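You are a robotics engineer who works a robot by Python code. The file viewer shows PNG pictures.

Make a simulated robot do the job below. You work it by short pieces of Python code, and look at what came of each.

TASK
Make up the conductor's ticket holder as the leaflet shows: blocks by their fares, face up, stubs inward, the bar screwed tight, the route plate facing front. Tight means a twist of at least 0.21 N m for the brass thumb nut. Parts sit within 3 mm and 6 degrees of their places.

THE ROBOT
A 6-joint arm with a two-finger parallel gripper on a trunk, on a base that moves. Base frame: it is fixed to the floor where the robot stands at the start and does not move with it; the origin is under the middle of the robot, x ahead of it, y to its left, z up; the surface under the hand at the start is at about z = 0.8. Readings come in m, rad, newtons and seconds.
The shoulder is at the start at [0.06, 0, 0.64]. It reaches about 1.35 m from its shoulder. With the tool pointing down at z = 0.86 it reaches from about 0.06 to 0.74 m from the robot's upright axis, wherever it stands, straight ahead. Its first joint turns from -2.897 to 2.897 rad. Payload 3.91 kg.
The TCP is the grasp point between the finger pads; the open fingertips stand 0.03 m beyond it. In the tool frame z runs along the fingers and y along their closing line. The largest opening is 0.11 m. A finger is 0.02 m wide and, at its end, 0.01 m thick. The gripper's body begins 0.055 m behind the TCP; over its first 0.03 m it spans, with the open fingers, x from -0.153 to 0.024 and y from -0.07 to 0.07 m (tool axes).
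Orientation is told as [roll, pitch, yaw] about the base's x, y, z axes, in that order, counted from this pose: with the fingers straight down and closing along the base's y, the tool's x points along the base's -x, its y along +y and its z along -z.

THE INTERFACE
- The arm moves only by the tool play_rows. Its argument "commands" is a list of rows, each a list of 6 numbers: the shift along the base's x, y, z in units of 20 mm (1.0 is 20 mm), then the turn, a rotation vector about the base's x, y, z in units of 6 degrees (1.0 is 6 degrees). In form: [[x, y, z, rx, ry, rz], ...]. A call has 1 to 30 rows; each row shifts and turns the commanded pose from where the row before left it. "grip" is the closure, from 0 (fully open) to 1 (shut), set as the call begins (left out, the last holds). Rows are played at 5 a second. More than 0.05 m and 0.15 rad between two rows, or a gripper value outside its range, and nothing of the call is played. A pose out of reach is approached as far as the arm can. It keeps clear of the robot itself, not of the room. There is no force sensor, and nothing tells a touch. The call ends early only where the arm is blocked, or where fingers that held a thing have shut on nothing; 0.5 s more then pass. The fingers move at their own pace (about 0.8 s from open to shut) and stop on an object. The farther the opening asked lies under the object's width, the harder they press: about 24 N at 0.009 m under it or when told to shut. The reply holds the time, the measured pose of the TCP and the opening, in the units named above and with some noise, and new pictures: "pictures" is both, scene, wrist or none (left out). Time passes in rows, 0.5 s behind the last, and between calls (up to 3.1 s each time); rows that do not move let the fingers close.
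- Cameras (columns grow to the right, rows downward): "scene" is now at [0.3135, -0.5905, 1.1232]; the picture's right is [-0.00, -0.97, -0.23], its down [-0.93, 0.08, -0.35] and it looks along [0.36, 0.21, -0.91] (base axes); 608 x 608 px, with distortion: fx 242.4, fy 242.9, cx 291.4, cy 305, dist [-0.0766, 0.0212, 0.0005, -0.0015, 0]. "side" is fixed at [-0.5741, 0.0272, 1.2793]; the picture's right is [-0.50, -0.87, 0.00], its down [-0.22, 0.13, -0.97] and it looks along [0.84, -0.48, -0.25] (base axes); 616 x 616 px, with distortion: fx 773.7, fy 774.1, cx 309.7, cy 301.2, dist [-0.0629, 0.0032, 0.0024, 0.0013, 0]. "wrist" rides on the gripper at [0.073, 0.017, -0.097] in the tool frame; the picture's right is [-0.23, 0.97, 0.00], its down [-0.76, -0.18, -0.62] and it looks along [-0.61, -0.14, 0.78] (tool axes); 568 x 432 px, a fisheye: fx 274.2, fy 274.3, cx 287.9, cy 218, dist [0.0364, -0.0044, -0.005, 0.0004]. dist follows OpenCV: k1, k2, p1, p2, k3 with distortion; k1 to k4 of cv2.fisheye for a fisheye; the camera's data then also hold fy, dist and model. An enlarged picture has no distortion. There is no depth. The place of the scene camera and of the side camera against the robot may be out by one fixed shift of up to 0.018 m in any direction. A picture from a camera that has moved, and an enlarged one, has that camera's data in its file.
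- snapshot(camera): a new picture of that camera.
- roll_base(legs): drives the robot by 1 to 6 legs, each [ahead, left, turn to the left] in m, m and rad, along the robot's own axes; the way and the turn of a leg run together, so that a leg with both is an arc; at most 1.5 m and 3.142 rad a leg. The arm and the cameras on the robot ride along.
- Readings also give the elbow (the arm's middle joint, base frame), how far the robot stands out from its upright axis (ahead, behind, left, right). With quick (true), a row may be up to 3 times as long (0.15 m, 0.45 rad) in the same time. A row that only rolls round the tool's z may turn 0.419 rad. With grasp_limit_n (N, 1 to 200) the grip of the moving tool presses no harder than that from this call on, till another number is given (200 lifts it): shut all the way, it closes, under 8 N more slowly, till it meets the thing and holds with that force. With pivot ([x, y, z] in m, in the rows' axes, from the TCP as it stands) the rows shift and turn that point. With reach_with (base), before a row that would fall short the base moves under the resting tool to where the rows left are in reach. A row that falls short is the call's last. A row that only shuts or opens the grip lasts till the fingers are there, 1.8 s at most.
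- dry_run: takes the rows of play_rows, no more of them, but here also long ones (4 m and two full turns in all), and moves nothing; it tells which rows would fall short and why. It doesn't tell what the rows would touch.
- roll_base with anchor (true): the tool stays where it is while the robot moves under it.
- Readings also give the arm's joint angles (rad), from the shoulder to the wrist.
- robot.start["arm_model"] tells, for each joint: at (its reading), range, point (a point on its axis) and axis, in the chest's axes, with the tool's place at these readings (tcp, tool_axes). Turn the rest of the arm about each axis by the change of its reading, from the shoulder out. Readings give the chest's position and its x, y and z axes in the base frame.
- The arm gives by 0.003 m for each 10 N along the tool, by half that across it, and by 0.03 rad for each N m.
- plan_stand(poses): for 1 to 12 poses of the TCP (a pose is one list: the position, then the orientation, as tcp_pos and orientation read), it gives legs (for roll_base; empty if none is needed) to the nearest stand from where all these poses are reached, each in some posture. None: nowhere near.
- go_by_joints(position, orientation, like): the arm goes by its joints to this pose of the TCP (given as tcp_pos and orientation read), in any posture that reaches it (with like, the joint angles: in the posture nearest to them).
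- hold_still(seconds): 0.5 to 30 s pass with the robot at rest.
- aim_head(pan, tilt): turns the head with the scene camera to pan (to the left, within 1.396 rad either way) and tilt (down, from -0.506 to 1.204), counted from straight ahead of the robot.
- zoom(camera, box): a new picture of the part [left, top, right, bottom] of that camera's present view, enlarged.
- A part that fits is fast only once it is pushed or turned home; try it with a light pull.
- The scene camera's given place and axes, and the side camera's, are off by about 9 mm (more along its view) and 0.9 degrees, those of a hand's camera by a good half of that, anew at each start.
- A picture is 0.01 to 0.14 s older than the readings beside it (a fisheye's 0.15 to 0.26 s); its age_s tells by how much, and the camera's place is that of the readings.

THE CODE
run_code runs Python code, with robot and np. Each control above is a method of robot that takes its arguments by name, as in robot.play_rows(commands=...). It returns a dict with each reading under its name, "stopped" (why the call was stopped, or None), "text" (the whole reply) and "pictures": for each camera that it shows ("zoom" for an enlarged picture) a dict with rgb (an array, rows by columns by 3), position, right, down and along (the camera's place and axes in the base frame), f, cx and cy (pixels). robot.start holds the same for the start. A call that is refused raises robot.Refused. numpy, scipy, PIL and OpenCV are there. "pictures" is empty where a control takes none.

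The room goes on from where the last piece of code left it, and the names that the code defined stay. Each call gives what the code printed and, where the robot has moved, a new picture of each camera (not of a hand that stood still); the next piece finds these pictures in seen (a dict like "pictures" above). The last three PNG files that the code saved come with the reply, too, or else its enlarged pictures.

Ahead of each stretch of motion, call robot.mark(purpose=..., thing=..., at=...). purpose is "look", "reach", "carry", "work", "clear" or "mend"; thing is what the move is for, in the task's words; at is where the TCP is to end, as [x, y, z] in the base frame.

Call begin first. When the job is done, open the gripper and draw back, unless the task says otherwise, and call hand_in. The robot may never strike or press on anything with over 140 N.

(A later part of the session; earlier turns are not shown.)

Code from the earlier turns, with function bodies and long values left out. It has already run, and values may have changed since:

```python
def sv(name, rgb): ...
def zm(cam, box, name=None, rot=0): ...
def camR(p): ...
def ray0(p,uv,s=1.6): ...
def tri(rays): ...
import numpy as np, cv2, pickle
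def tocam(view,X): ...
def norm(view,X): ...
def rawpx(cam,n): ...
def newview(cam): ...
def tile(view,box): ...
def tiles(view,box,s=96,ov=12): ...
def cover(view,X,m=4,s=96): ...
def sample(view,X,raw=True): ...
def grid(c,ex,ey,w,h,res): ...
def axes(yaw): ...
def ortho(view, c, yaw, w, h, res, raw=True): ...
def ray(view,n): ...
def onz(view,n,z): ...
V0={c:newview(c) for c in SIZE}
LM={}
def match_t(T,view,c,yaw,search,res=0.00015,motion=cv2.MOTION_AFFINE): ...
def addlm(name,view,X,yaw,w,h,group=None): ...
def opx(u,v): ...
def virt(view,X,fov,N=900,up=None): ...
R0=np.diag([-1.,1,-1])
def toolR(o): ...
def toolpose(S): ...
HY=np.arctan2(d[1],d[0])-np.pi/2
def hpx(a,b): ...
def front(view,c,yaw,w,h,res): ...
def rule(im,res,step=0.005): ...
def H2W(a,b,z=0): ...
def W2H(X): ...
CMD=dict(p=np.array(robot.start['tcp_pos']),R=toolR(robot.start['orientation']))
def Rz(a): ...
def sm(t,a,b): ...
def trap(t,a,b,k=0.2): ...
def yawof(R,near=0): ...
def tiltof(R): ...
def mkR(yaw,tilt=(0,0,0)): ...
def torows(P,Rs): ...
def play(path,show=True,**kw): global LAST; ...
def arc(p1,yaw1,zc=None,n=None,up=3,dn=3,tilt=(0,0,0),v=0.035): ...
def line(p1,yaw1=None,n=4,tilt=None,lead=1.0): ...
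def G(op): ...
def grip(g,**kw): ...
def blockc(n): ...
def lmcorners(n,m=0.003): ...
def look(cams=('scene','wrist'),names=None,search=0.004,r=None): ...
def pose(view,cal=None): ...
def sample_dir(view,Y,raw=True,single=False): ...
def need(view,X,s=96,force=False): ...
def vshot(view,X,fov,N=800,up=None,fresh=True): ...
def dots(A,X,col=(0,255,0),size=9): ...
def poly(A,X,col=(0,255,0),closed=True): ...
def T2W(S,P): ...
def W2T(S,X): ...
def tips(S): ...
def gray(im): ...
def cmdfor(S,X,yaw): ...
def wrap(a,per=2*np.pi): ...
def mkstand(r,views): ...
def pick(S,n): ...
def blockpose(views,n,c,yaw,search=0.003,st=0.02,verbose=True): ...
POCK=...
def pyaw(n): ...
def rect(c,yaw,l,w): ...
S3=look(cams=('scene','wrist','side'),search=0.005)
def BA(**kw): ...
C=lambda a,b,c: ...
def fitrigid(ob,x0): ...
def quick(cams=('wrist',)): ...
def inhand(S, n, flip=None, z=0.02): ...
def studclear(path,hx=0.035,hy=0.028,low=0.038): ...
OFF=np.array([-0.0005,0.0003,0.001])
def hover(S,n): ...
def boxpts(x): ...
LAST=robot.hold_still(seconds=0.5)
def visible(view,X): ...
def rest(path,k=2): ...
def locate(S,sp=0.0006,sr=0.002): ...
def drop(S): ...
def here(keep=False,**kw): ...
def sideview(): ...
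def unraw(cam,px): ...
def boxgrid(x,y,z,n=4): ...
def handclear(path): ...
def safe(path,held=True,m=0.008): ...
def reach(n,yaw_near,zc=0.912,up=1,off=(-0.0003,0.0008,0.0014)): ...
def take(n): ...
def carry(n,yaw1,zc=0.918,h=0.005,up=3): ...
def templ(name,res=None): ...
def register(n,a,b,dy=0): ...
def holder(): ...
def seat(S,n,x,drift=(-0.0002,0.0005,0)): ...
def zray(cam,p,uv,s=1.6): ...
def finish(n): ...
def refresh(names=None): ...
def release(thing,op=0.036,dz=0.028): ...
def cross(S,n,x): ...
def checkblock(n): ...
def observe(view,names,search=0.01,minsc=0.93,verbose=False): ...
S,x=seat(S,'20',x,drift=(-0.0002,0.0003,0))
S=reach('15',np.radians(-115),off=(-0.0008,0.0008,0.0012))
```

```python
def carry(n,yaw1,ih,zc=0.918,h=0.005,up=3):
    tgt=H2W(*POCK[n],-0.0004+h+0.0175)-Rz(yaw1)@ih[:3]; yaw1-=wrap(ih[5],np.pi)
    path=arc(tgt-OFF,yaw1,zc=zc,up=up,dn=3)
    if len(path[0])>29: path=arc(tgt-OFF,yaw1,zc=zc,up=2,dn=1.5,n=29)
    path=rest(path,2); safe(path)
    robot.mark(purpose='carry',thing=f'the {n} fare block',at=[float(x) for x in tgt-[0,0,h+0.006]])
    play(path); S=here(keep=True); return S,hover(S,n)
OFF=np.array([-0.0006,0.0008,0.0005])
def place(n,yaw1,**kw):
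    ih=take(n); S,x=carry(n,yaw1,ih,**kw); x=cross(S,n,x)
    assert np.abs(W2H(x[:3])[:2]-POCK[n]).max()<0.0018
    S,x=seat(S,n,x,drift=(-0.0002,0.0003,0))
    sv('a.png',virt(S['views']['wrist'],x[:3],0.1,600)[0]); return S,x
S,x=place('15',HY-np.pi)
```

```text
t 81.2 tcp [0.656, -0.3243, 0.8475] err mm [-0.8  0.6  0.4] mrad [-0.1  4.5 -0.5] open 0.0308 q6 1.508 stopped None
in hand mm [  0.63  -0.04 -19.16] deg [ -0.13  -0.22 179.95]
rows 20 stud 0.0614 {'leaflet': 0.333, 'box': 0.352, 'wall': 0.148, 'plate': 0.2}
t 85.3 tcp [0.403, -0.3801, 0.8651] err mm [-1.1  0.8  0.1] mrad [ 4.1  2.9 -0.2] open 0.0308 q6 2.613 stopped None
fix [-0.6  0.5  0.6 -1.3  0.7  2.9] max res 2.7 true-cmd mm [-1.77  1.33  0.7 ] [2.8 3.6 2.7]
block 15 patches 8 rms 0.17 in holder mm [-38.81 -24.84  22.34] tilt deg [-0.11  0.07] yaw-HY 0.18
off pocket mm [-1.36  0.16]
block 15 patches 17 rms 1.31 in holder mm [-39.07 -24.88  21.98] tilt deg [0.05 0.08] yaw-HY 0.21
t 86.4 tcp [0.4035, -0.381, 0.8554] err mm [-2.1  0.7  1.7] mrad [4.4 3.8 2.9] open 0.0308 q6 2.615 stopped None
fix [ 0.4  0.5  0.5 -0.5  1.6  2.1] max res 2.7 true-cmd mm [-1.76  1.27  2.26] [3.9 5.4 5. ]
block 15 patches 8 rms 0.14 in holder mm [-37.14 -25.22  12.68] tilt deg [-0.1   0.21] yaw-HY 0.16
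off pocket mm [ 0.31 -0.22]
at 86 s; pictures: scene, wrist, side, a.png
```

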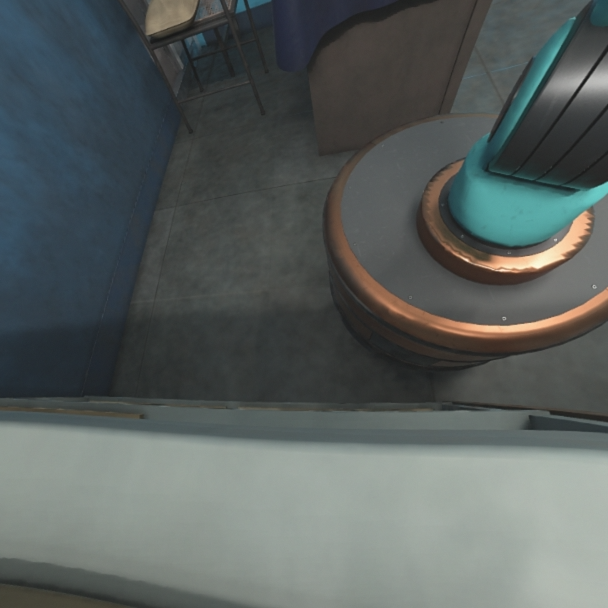

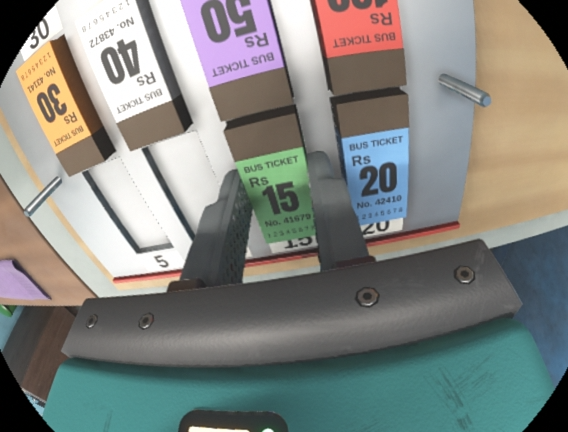

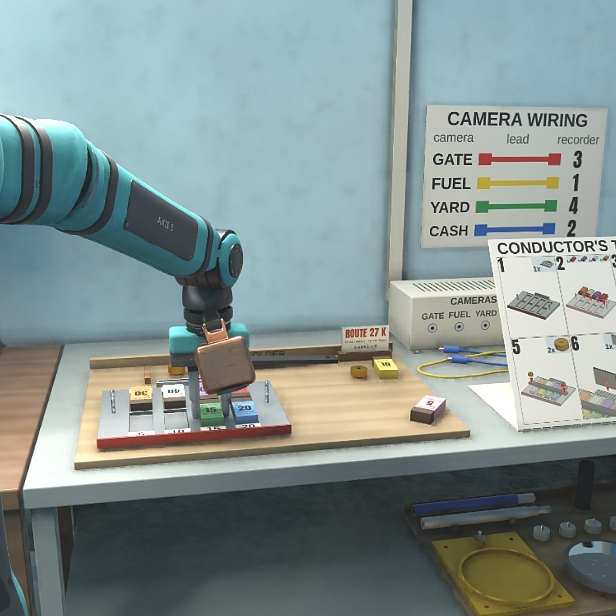

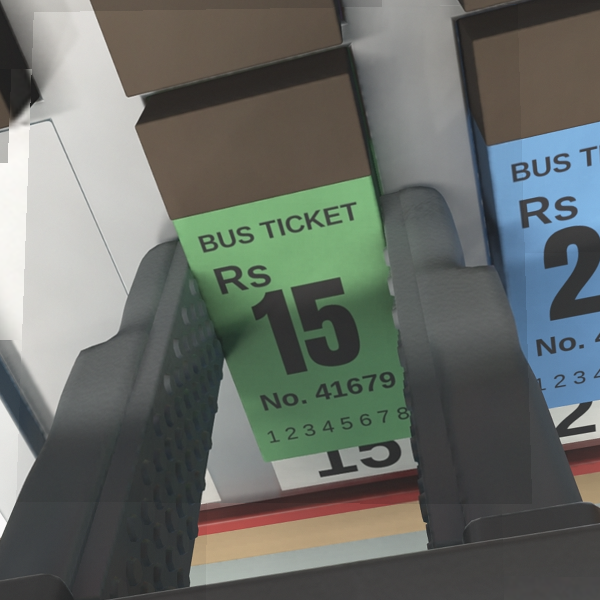

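```python
finish('15'); refresh()
NUTR=H2W(0.1168,-0.2943,0.0028); NUTL=H2W(0.1887,0.0139,0.0029)
u,v=axes(LM['B10']['yaw']); d=NUTR-blockc('10'); print('nut in block frame',d@u,d@v)
assert np.hypot(abs(d@u)+0.002-0.01,abs(d@v)-0.032)>0.019
def reach(n,yaw_near,zc=0.912,up=1,off=(-0.0008,0.001,0.0012),op=0.048,along=0):
    y=LM['B'+n]['yaw']; tgt=blockc(n)+[0,0,0.0198]+axes(y)[0]*along; y+=np.pi*np.round((yaw_near-y)/np.pi)
    path=rest(arc(tgt-off,y,zc=zc,up=up,dn=4),1); safe(path,False,0.006)
    robot.mark(purpose='reach',thing=f'the {n} fare block',at=[float(a) for a in tgt])
    play(path,grip=G(op)); S=here(keep=True); print('block in tool',np.round(W2T(S,blockc(n))*1000,2)); return S
S=reach('10',CMD['yaw'],op=0.041,along=0.002)
```

```text
t 88.5 tcp [0.4039, -0.3796, 0.8811] err mm [-1.7  2.1 -0.6] mrad [4.4 3.8 2.9] open 0.0359 q6 2.616 stopped None
fix [ 1.  -0.3 -1.3 -1.2  2.2  2.8] max res 3.0 true-cmd mm [-0.74  1.87 -1.9 ] [3.2 6.  5.7]
block 15 patches 18 rms 0.56 in holder mm [-37.28 -25.17  11.35] tilt deg [0.01 0.07] yaw-HY 0.18
off pocket mm [ 0.17 -0.17]
nut in block frame -0.019265643949538485 0.04964771941429602
rows 22 stud 0.0218 {'leaflet': 0.062, 'box': 0.059, 'wall': 0.167, 'plate': 0.044}
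t 93.2 tcp [0.4648, -0.7373, 0.8468] err mm [-2.   1.3 -0.3] mrad [-6.   3.7  5.8] open 0.0408 q6 2.487 stopped None
fix [ 0.5  0.8  0.   0.1 -0.1 -0.1] max res 0.1 true-cmd mm [-1.5   2.13 -0.3 ] [-5.9  3.6  5.7]
block in tool [-0.89  0.62 18.31]
at 93 s; pictures: scene, wrist, side, b.png
```

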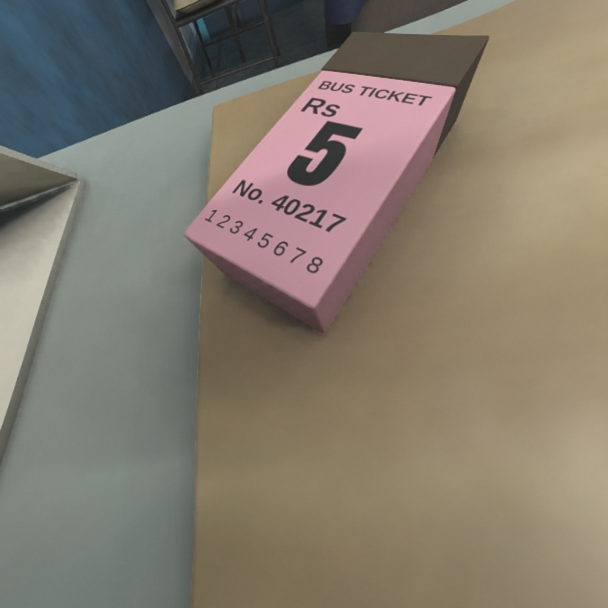

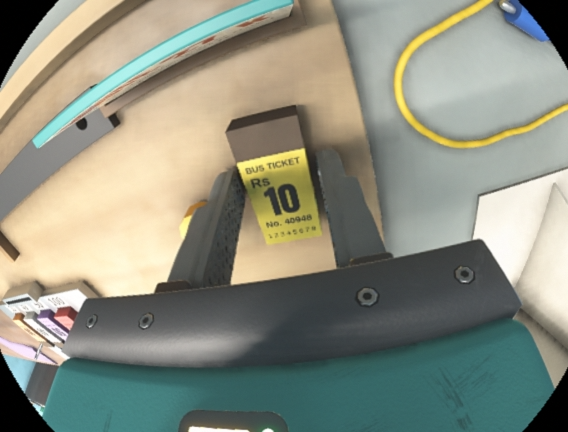

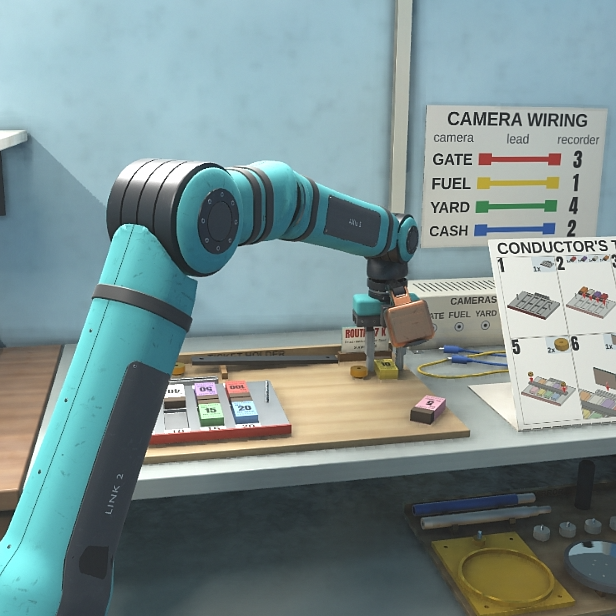

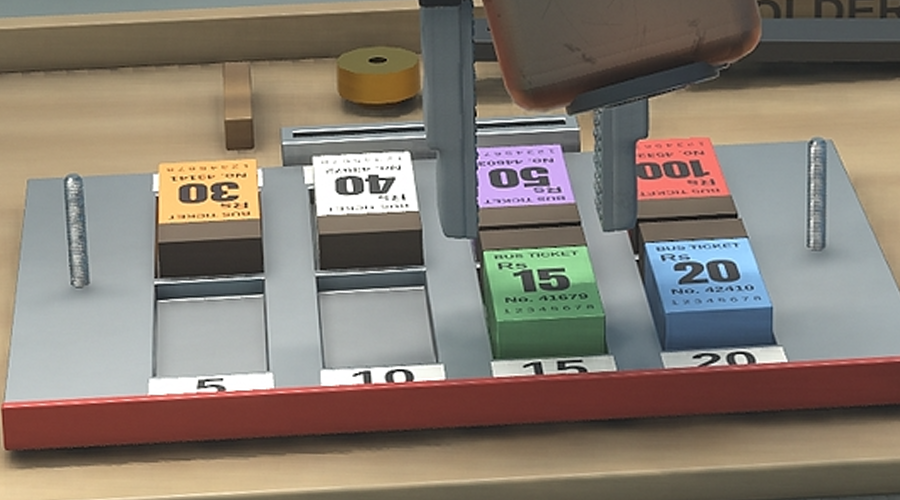

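```python
OFF=np.array([-0.0011,0.001,0.0005])
S,x=place('10',HY-np.pi)
```

```text
t 93.7 tcp [0.4652, -0.737, 0.847] err mm [-1.6  1.6 -0.1] mrad [-3.4  4.8  5.8] open 0.031 q6 2.487 stopped None
in hand mm [  1.79  -0.   -18.56] deg [  0.28  -0.21 179.85]
rows 26 stud 0.0198 {'leaflet': 0.062, 'box': 0.061, 'wall': 0.167, 'plate': 0.048}
t 99.0 tcp [0.4206, -0.3324, 0.8654] err mm [-0.6  1.5  1. ] mrad [0.9 2.9 2.2] open 0.031 q6 2.705 stopped None
fix [-0.2  0.5 -0.2 -0.1  0.7 -1.1] max res 1.7 true-cmd mm [-0.78  1.96  0.79] [0.8 3.6 1. ]
block 10 patches 8 rms 0.18 in holder mm [-37.43  25.96  22.61] tilt deg [ 0.2  -0.01] yaw-HY 0.11
off pocket mm [0.02 0.96]
block 10 patches 17 rms 1.07 in holder mm [-37.46  25.88  22.58] tilt deg [ 0.24 -0.05] yaw-HY 0.16
t 100.1 tcp [0.4198, -0.3339, 0.8555] err mm [-1.3  1.2  2.9] mrad [0.3 1.  4.1] open 0.031 q6 2.702 stopped None
fix [ 0.3  0.9 -0.8  0.3  2.8 -1. ] max res 1.7 true-cmd mm [-0.97  2.04  2.07] [0.6 3.8 3.1]
block 10 patches 8 rms 0.16 in holder mm [-37.42  24.84  12.03] tilt deg [ 0.21 -0.01] yaw-HY 0.1
off pocket mm [ 0.03 -0.16]
at 100 s; pictures: scene, wrist, side, a.png
```

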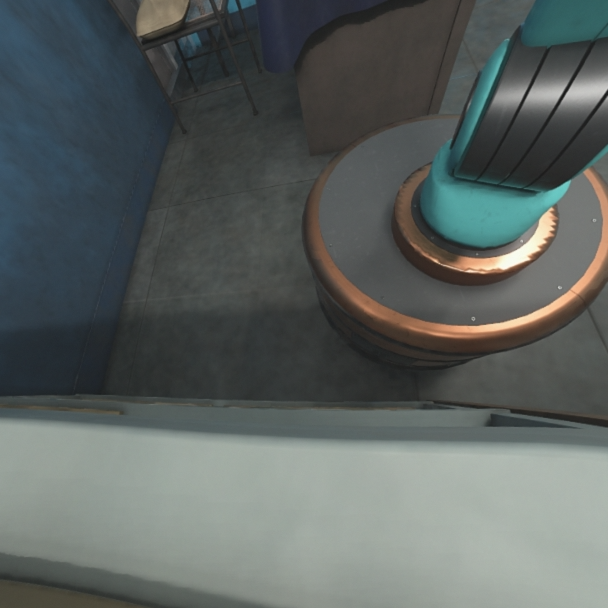

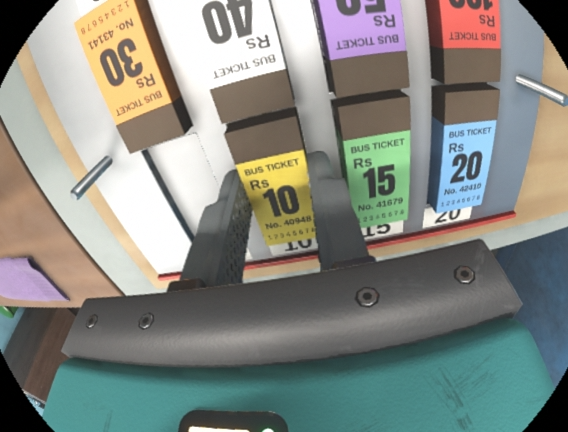

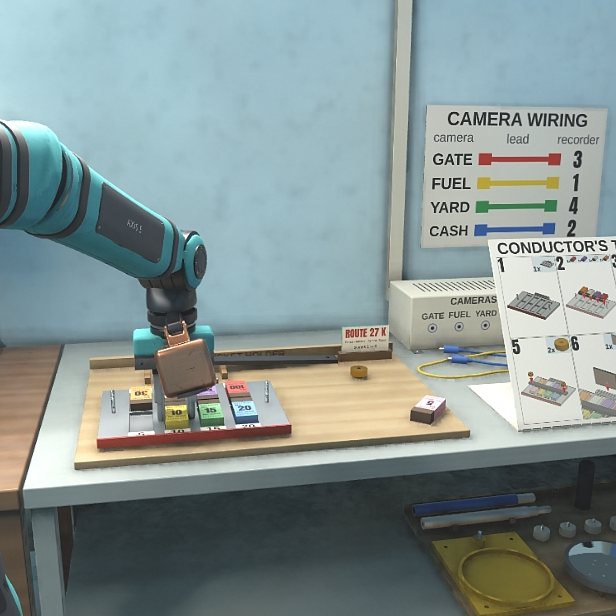

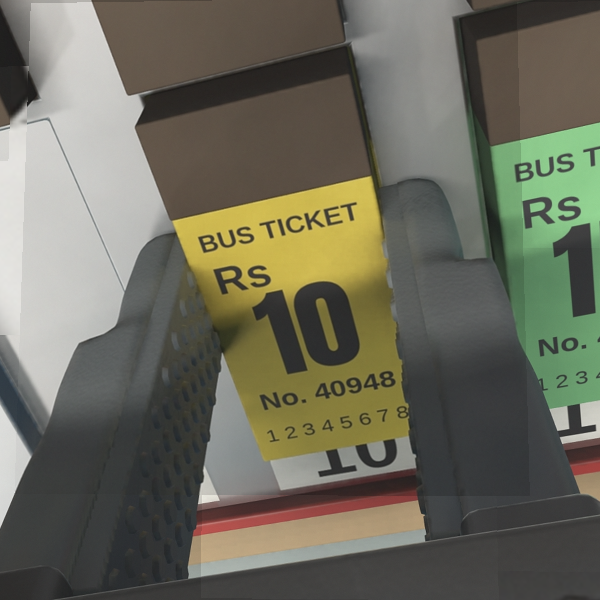

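```python
finish('10'); refresh()
S=reach('5',np.radians(-238),off=(-0.0008,0.0012,0.0012))
```

```text
t 102.0 tcp [0.4195, -0.3328, 0.8827] err mm [-1.6  2.3  2.1] mrad [0.9 2.9 4.1] open 0.036 q6 2.704 stopped None
fix [ 0.8 -0.  -3.   0.   1.2 -0.7] max res 1.8 true-cmd mm [-0.73  2.27 -0.92] [0.9 4.1 3.4]
block 10 patches 18 rms 0.58 in holder mm [-37.42  24.51  11.34] tilt deg [0.   0.06] yaw-HY 0.17
off pocket mm [ 0.03 -0.49]
rows 23 stud 0.0329 {'leaflet': 0.018, 'box': 0.254, 'wall': 0.334, 'plate': 0.196}
t 106.7 tcp [0.2775, -0.6845, 0.8476] err mm [0.2 1.3 0.5] mrad [ 1.5  3.3 -1.3] open 0.048 q6 2.89 stopped None
fix [-1.   0.5  0.4  0.1  0.1 -0. ] max res 0.1 true-cmd mm [-0.81  1.82  0.86] [ 1.6  3.4 -1.4]
block in tool [ 0.59  0.27 19.46]
at 107 s; pictures: scene, wrist, side, b.png
```

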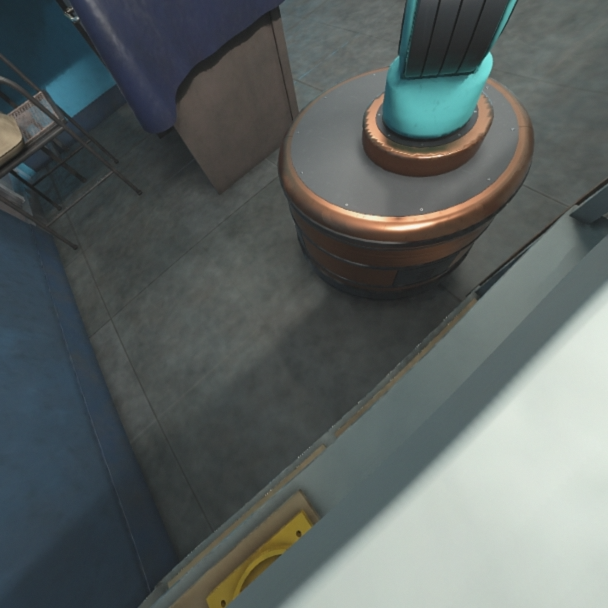

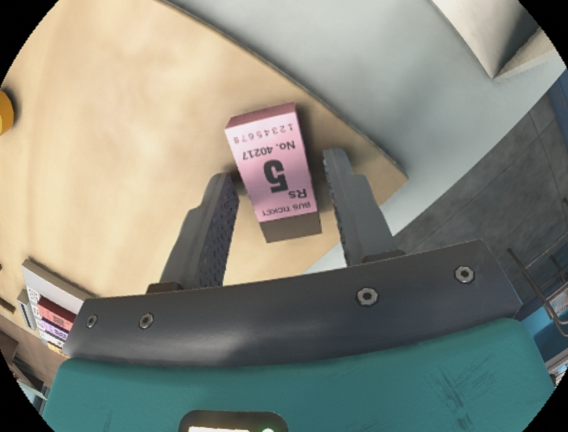

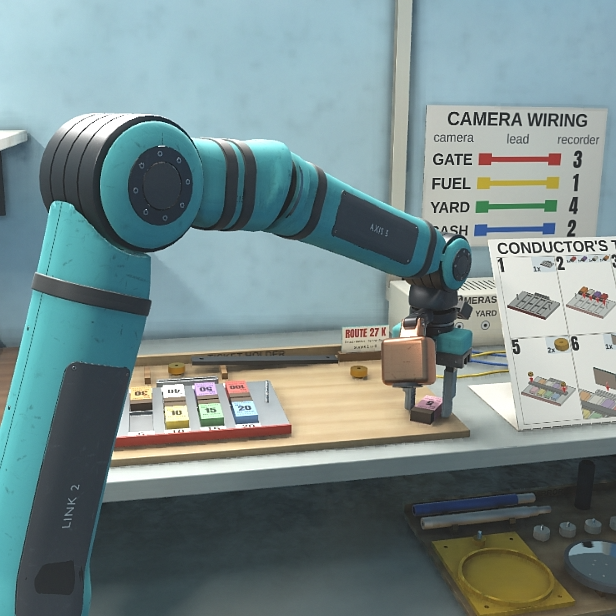

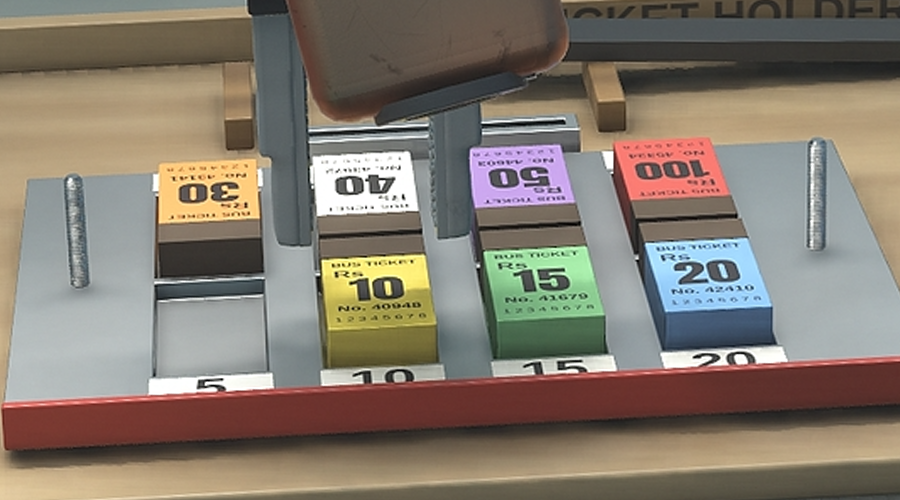

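```python
ih=take('5'); n='5'; yaw1=HY
tgt=H2W(*POCK[n],-0.0004+0.005+0.0175)-Rz(yaw1)@ih[:3]; yaw1-=wrap(ih[5],np.pi)
p0,y0=CMD['p'],CMD['yaw']; p1=tgt-OFF; t=np.arange(1,31)
Pp=p0+(p1-p0)*sm(t,1.5,27)[:,None]; Pp[:,2]=p0[2]+(0.92-p0[2])*sm(t,0,6)+(0.893-0.92)*sm(t,24,30)
path=(Pp,[mkR(y0+(yaw1-y0)*a) for a in trap(t,1.5,30,0.085)],yaw1); safe(path); print(np.abs(np.array(torows(*path[:2]))[:,5]).max()*np.radians(6))
robot.mark(purpose='carry',thing='the 5 fare block',at=[float(a) for a in tgt-[0,0,0.011]])
play(path); play(rest(line(p1,n=4),2))
S=here(); x=hover(S,n); x=cross(S,n,x)
assert np.abs(W2H(x[:3])[:2]-POCK[n]).max()<0.0018
S,x=seat(S,n,x,drift=(-0.0001,0.0001,0))
sv('a.png',virt(S['views']['wrist'],x[:3],0.1,600)[0])
```

```text
t 107.6 tcp [0.2746, -0.684, 0.8472] err mm [-2.7  1.8  0.1] mrad [ 1.5  3.3 -1.3] open 0.0309 q6 2.89 stopped None
in hand mm [ -0.51  -0.05 -18.58] deg [-0.07  0.33  0.06]
rows 30 stud 0.0126 {'leaflet': 0.018, 'box': 0.254, 'wall': 0.246, 'plate': 0.196}
0.1472340320099299
t 114.3 tcp [0.4346, -0.286, 0.8934] err mm [-0.8 -0.1  0.4] mrad [ 0.   0.  -4.7] open 0.0309 q6 -0.335 stopped None
t 115.5 tcp [0.4346, -0.2845, 0.8658] err mm [-0.8  1.4  1.4] mrad [ 0.   0.  -4.7] open 0.0309 q6 -0.333 stopped None
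fix [-0.8 -0.3 -0.5 -0.1  1.   1.6] max res 1.0 true-cmd mm [-1.57  1.09  0.91] [-0.1  1.  -3. ]
block 5 patches 9 rms 0.16 in holder mm [-37.89  74.93  22.43] tilt deg [-0.09  0.3 ] yaw-HY -0.16
off pocket mm [-0.44 -0.07]
block 5 patches 18 rms 7.18 in holder mm [-37.51  74.99  21.63] tilt deg [-0.08  0.12] yaw-HY -0.07
t 116.6 tcp [0.4358, -0.2861, 0.8552] err mm [-0.2  0.   1.7] mrad [0.9 2.9 2.5] open 0.0309 q6 -0.342 stopped None
fix [-1.1  1.6  0.4 -0.6  0.  -0.2] max res 1.3 true-cmd mm [-1.24  1.6   2.16] [0.4 2.9 2.4]
block 5 patches 9 rms 0.15 in holder mm [-37.15  75.48  12.79] tilt deg [-0.09  0.43] yaw-HY 0.3
off pocket mm [0.3  0.48]
at 117 s; pictures: scene, wrist, side, a.png
```

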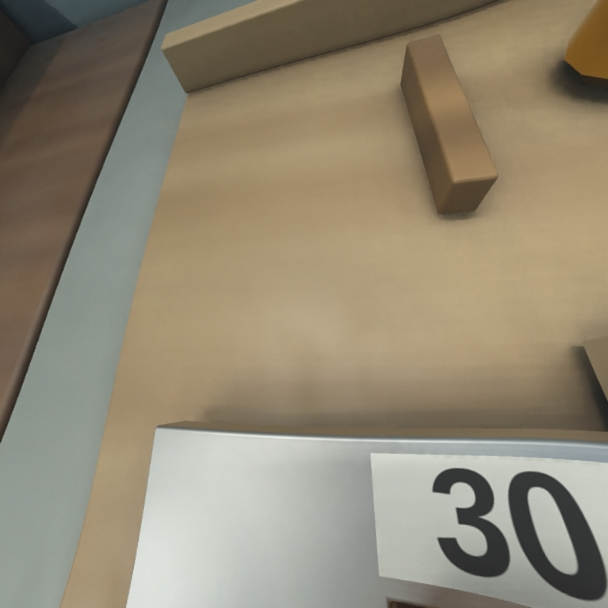

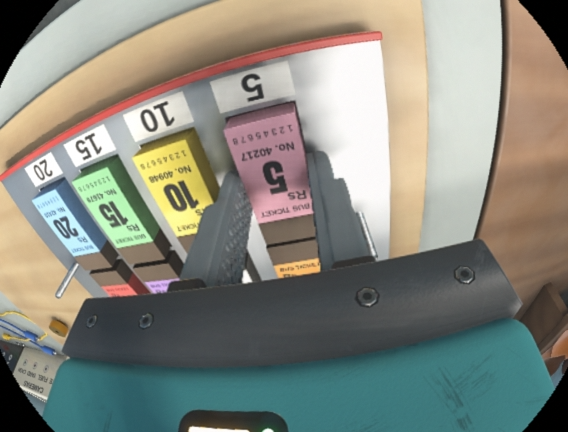

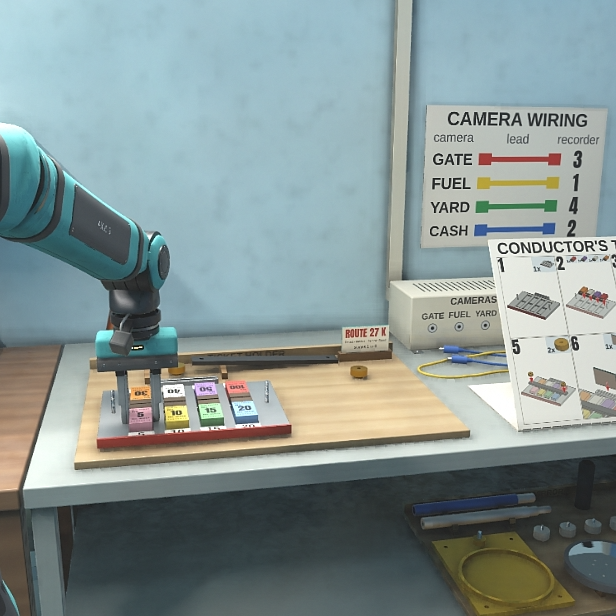

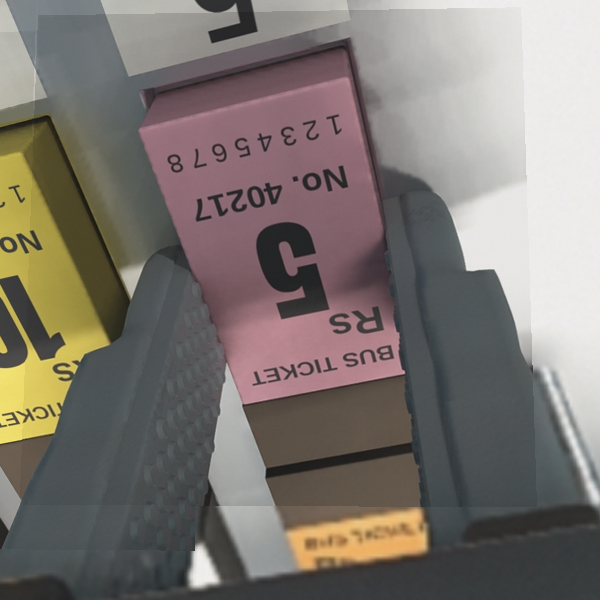

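```python
finish('5'); refresh()
sd=sideview()
hL,hR=H2W(0.1979,-0.030,0.009),H2W(0.2038,-0.2593,-0.0047)
bx_=(hL-hR)/np.linalg.norm(hL-hR); by_=np.cross([0,0,1],bx_); by_/=np.linalg.norm(by_); bz_=np.cross(bx_,by_); bc=(hL+hR)/2
print('hole spacing',np.linalg.norm(hL-hR),'tilt',np.degrees(np.arcsin(bx_[2])))
cover(sd,[hL+[0,0.03,0.02],hR-[0,0.03,0.03]])
i1=rule(sample(V0['scene'],grid(bc,-bx_,by_,0.30,0.09,0.0002))[0],0.0002,0.01)
i2=rule(sample(sd,grid(bc,-bx_,by_,0.30,0.06,0.0002))[0],0.0002,0.01)
i3=rule(sample(sd,grid(bc+by_*0.013,-bx_,-bz_,0.30,0.05,0.0002))[0],0.0002,0.01)
sv('a.png',np.vstack([i1,i2,i3]))
ims=[]
for s in(1,-1):
    X=H2W(0,s*0.115,0.0357); need(sd,[X+[0,0.02,0.01],X-[0,0.02,0.04]])
    ims.append(np.hstack([rule(ortho(v,X,HY,0.016,0.016,0.00005)[0],0.00005,0.001) for v in(V0['scene'],sd,S3['views']['wrist'] if s<0 else V0['wrist'])]+[rule(front(sd,X,HY,0.016,0.016,0.00005),0.00005,0.001)]))
sv('c.png',np.vstack(ims))
```

```text
t 118.5 tcp [0.4352, -0.285, 0.8801] err mm [-0.8  1.1 -1.4] mrad [2.8 2.2 2.5] open 0.036 q6 -0.342 stopped None
fix [-0.5  0.8 -0.2 -1.  -0.5  0.9] max res 2.0 true-cmd mm [-1.31  1.95 -1.57] [1.8 1.7 3.4]
block 5 patches 18 rms 0.27 in holder mm [-37.36  75.48  11.35] tilt deg [0.01 0.01] yaw-HY 0.29
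off pocket mm [0.09 0.48]
hole spacing 0.22978466006241582 tilt 3.4180609155170525
at 118 s; pictures: scene, wrist, side, b.png, a.png, c.png
```

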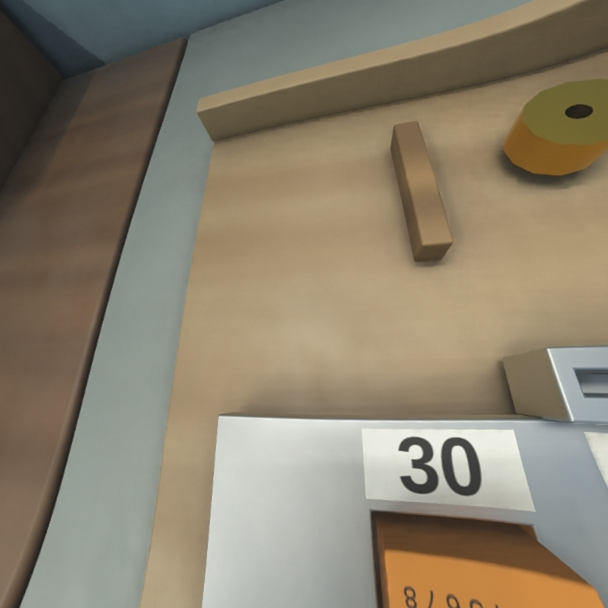

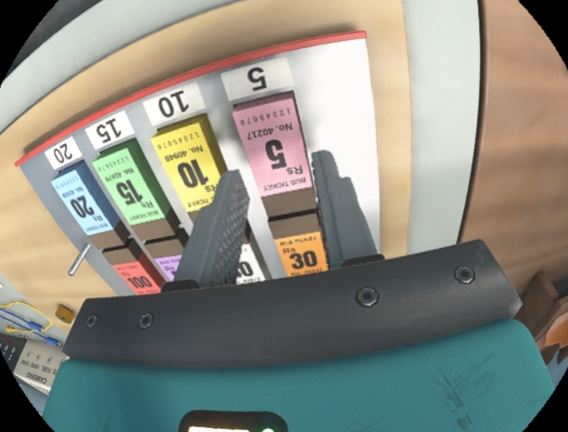

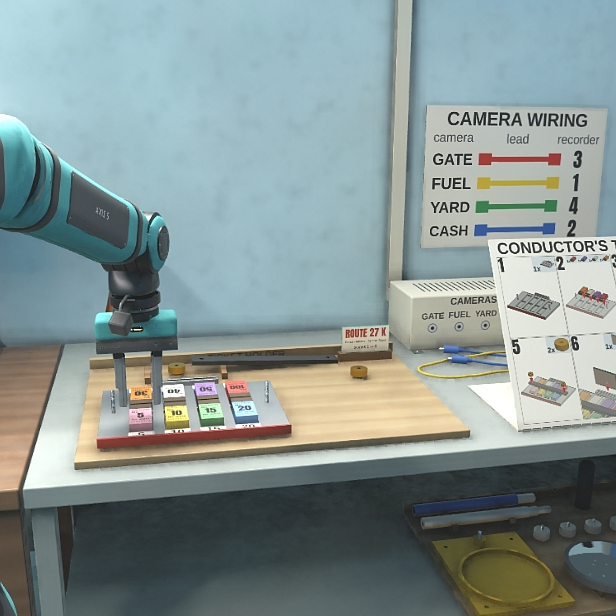

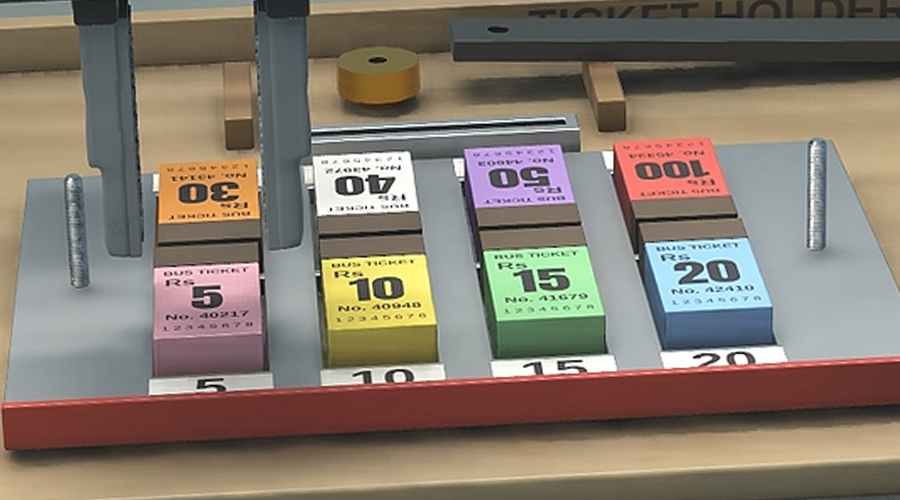

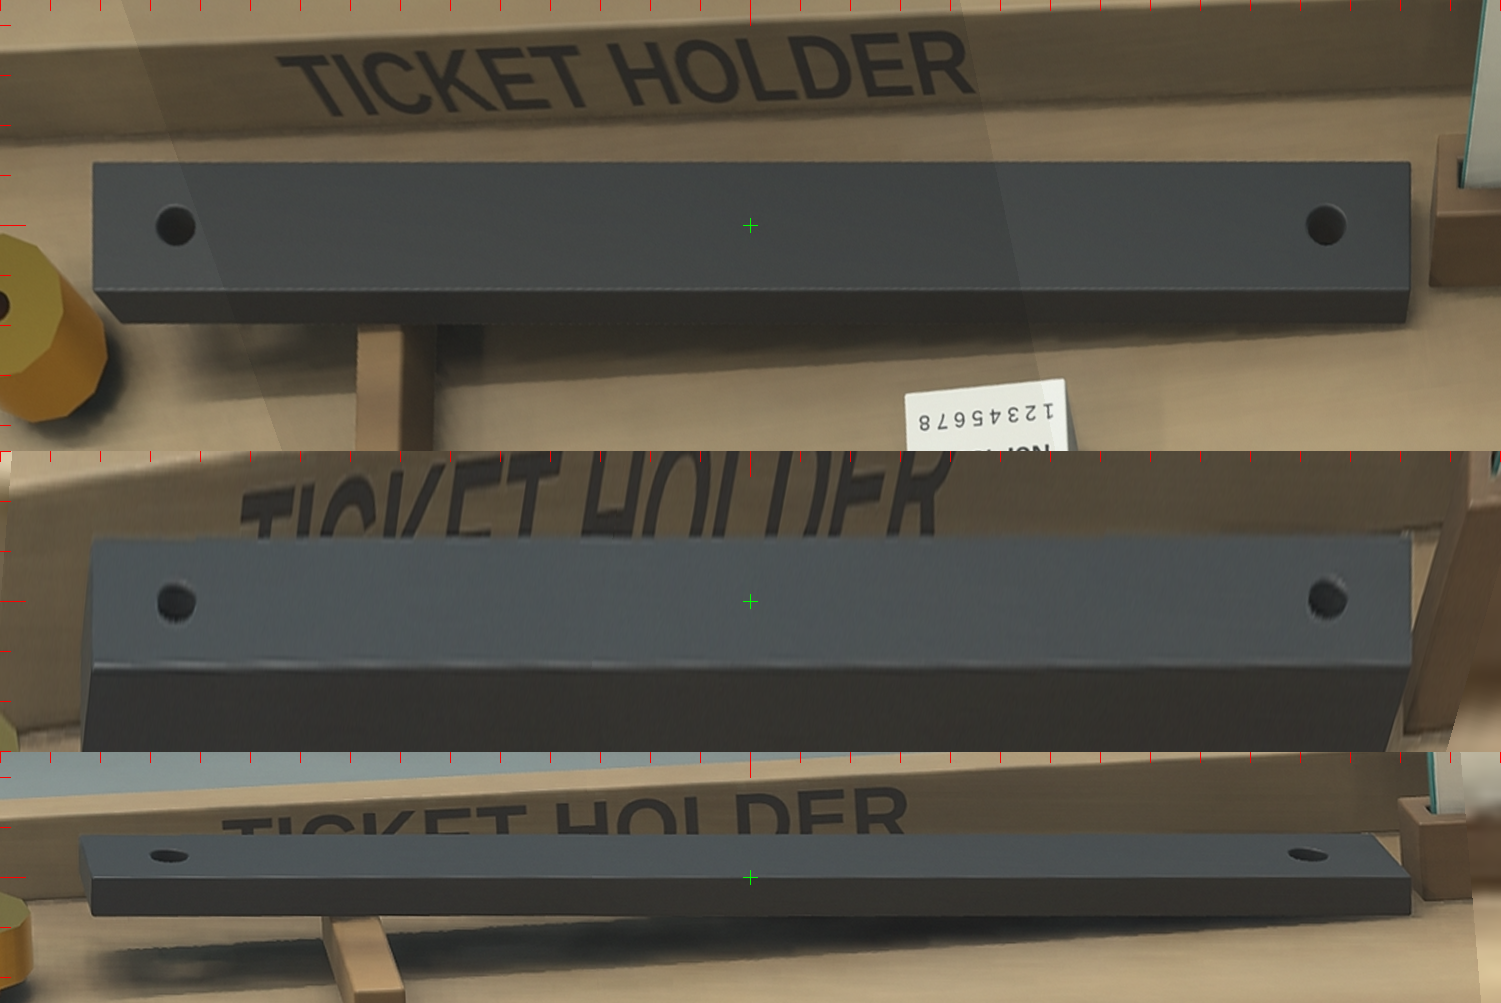

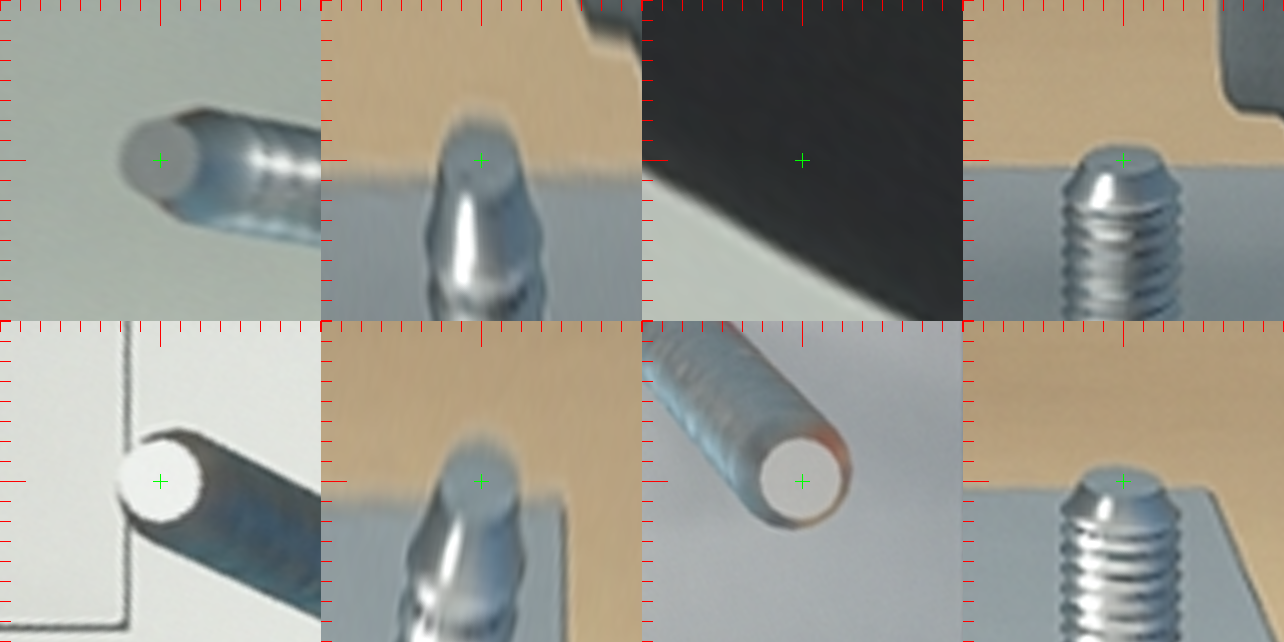

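```python
Rbar=np.stack([bx_,by_,bz_],1); Rt=Rbar@R0; yb=yawof(Rt,1.2); tgt=bc+bz_*0.0202-bx_*0.0002
print(np.degrees(yb),tiltof(Rt),tgt)
path=rest(arc(tgt-[-0.001,0.001,0.0008],yb,zc=0.912,up=2,dn=4,tilt=tiltof(Rt)),2); safe(path,False,0.006)
robot.mark(purpose='reach',thing='the bar',at=[float(a) for a in tgt])
play(path,grip=G(0.036)); S=here(keep=True); print('bar in tool',W2T(S,bc)*1000)
sd=sideview(); B=vshot(sd,bc,0.1,700); dots(B,tips(S)); dots(B,bc,(255,0,0)); A=vshot(S['views']['wrist'],bc,0.1,700); dots(A,bc,(255,0,0)); sv('a.png',np.hstack([A[0],B[0]]))
```

```text
73.52350304413918 [ 0.0572 -0.0169 -0.    ] [ 0.5924 -0.5685  0.8465]
rows 22 stud 0.0241 {'leaflet': 0.233, 'box': 0.194, 'wall': 0.135, 'plate': 0.059}
t 122.9 tcp [0.5925, -0.5674, 0.8472] err mm [-0.9  2.1  1.5] mrad [2.8 1.3 0.9] open 0.036 q6 -2.133 stopped None
fix [ 0.4  0.  -0.6 -1.4 -1.3  0.3] max res 0.1 true-cmd mm [-0.5   2.13  0.89] [ 1.4 -0.   1.2]
bar in tool [ 1.0608  0.1489 20.211 ]
at 123 s; pictures: scene, wrist, side, a.png
```

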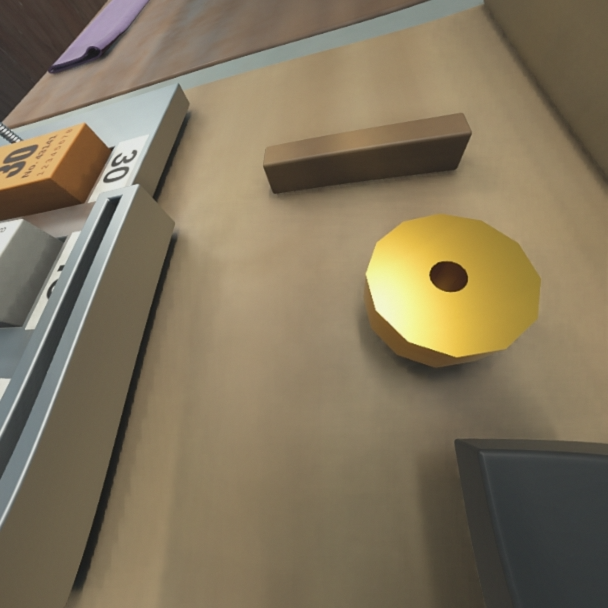

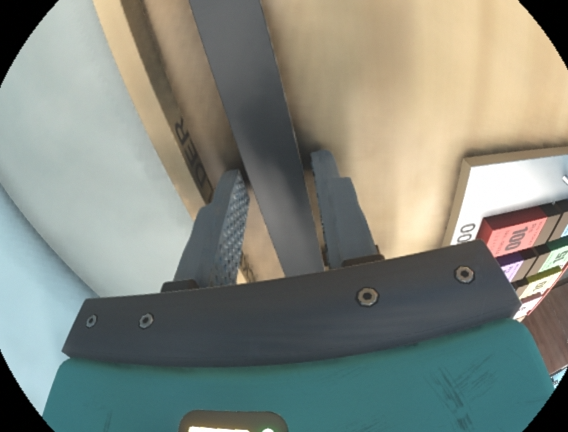

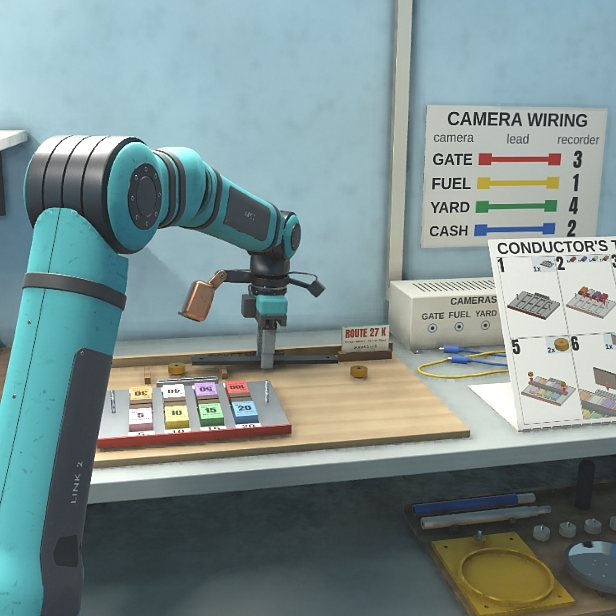

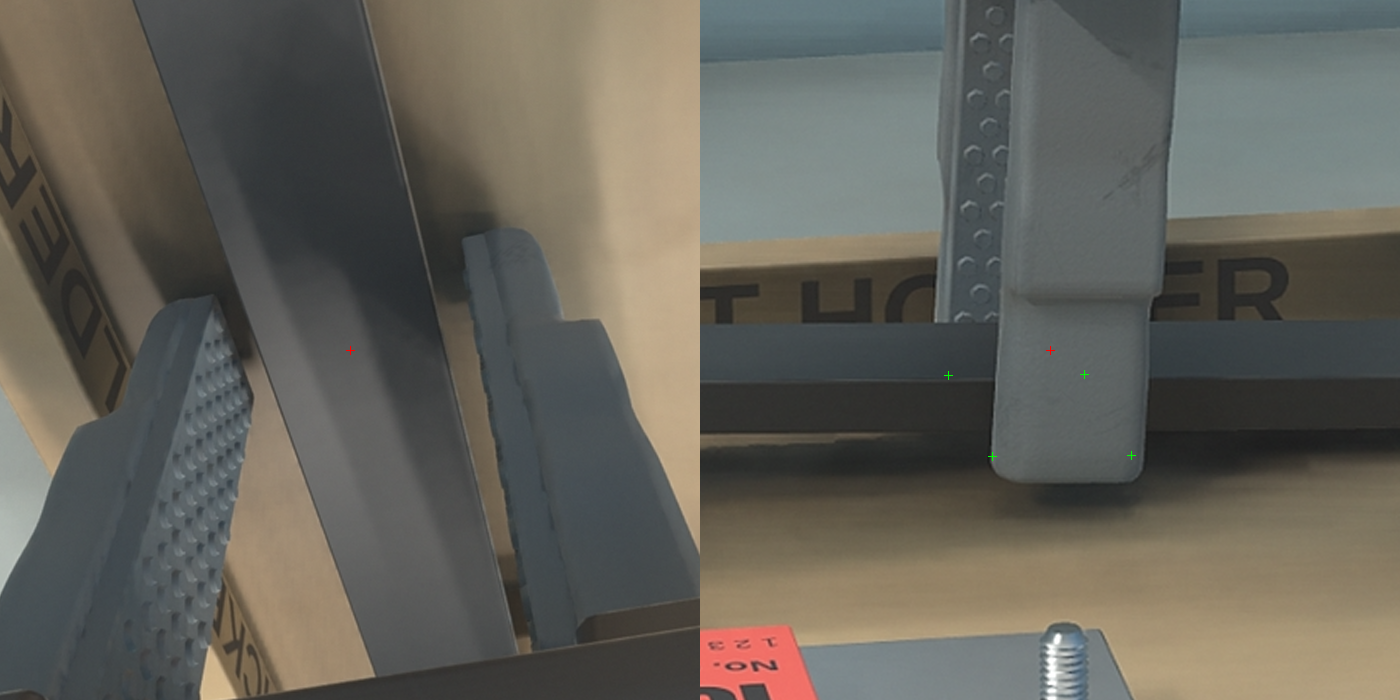

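```python
grip(1.0); assert 0.022<LAST['opening']<0.027
tgt=H2W(0,0.001,0.0357+0.007+0.0076+0.020)
path=rest(arc(tgt-OFF,HY+np.pi/2,zc=0.918,up=4,dn=2,v=0.03),3); safe(path)
robot.mark(purpose='carry',thing='the bar',at=[float(a) for a in H2W(0,0.001,0.042)])
play(path); S=here(keep=True)
w=S['views']['wrist']; sd=sideview(); sc=newview('scene'); sc['stand']=S
def barviews(c,Rb):
    ex,ey,ez=Rb.T
    cover(w,[c+ex*a+ey*b for a in(-0.08,0,0.07) for b in(-0.016,0.016)],s=128)
    for s in(-1,1): need(sd,[c+ex*s*0.115+ex*a+ez*b for a in(-0.025,0.025) for b in(-0.03,0.01)])
    i1=rule(sample(w,grid(c,-ex,ey,0.18,0.04,0.000125))[0],0.000125)
    row=[rule(sample(sd,grid(c+ex*s*0.115,-ex,ey,0.045,0.036,0.000125))[0],0.000125) for s in(1,-1)]+[rule(sample(sd,grid(c+ex*s*0.115+ey*0.0128,-ex,-ez,0.045,0.036,0.000125))[0],0.000125) for s in(1,-1)]
    i2=np.hstack(row)[:,:i1.shape[1]]
    return np.vstack([i1,i2])
Rb=toolpose(S)[0]@R0; c=T2W(S,[0.001,0,0.0197]); print(W2H(c),W2H(c+Rb[:,0]*0.115),W2H(c-Rb[:,0]*0.115))
sv('a.png',barviews(c,Rb))
```

```text
t 123.6 tcp [0.5924, -0.5679, 0.8468] err mm [-1.   1.6  1.1] mrad [3.4 3.2 1. ] open 0.0251 q6 -2.133 stopped None
rows 22 stud 0.0547 {'leaflet': 0.233, 'box': 0.194, 'wall': 0.135, 'plate': 0.063}
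t 128.1 tcp [0.447, -0.3664, 0.8938] err mm [-0.7  1.3 -0.2] mrad [6.9 5.1 2.5] open 0.0251 q6 -2.021 stopped None
fix [ 0.6  0.5  0.5  0.6 -0.8  0.7] max res 2.0 true-cmd mm [-0.12  1.83  0.32] [7.5 4.3 3.2]
[0.0006 0.0012 0.0504] [0.0002 0.1162 0.0511] [ 0.0009 -0.1138  0.0497]
at 128 s; pictures: scene, wrist, side, a.png
```

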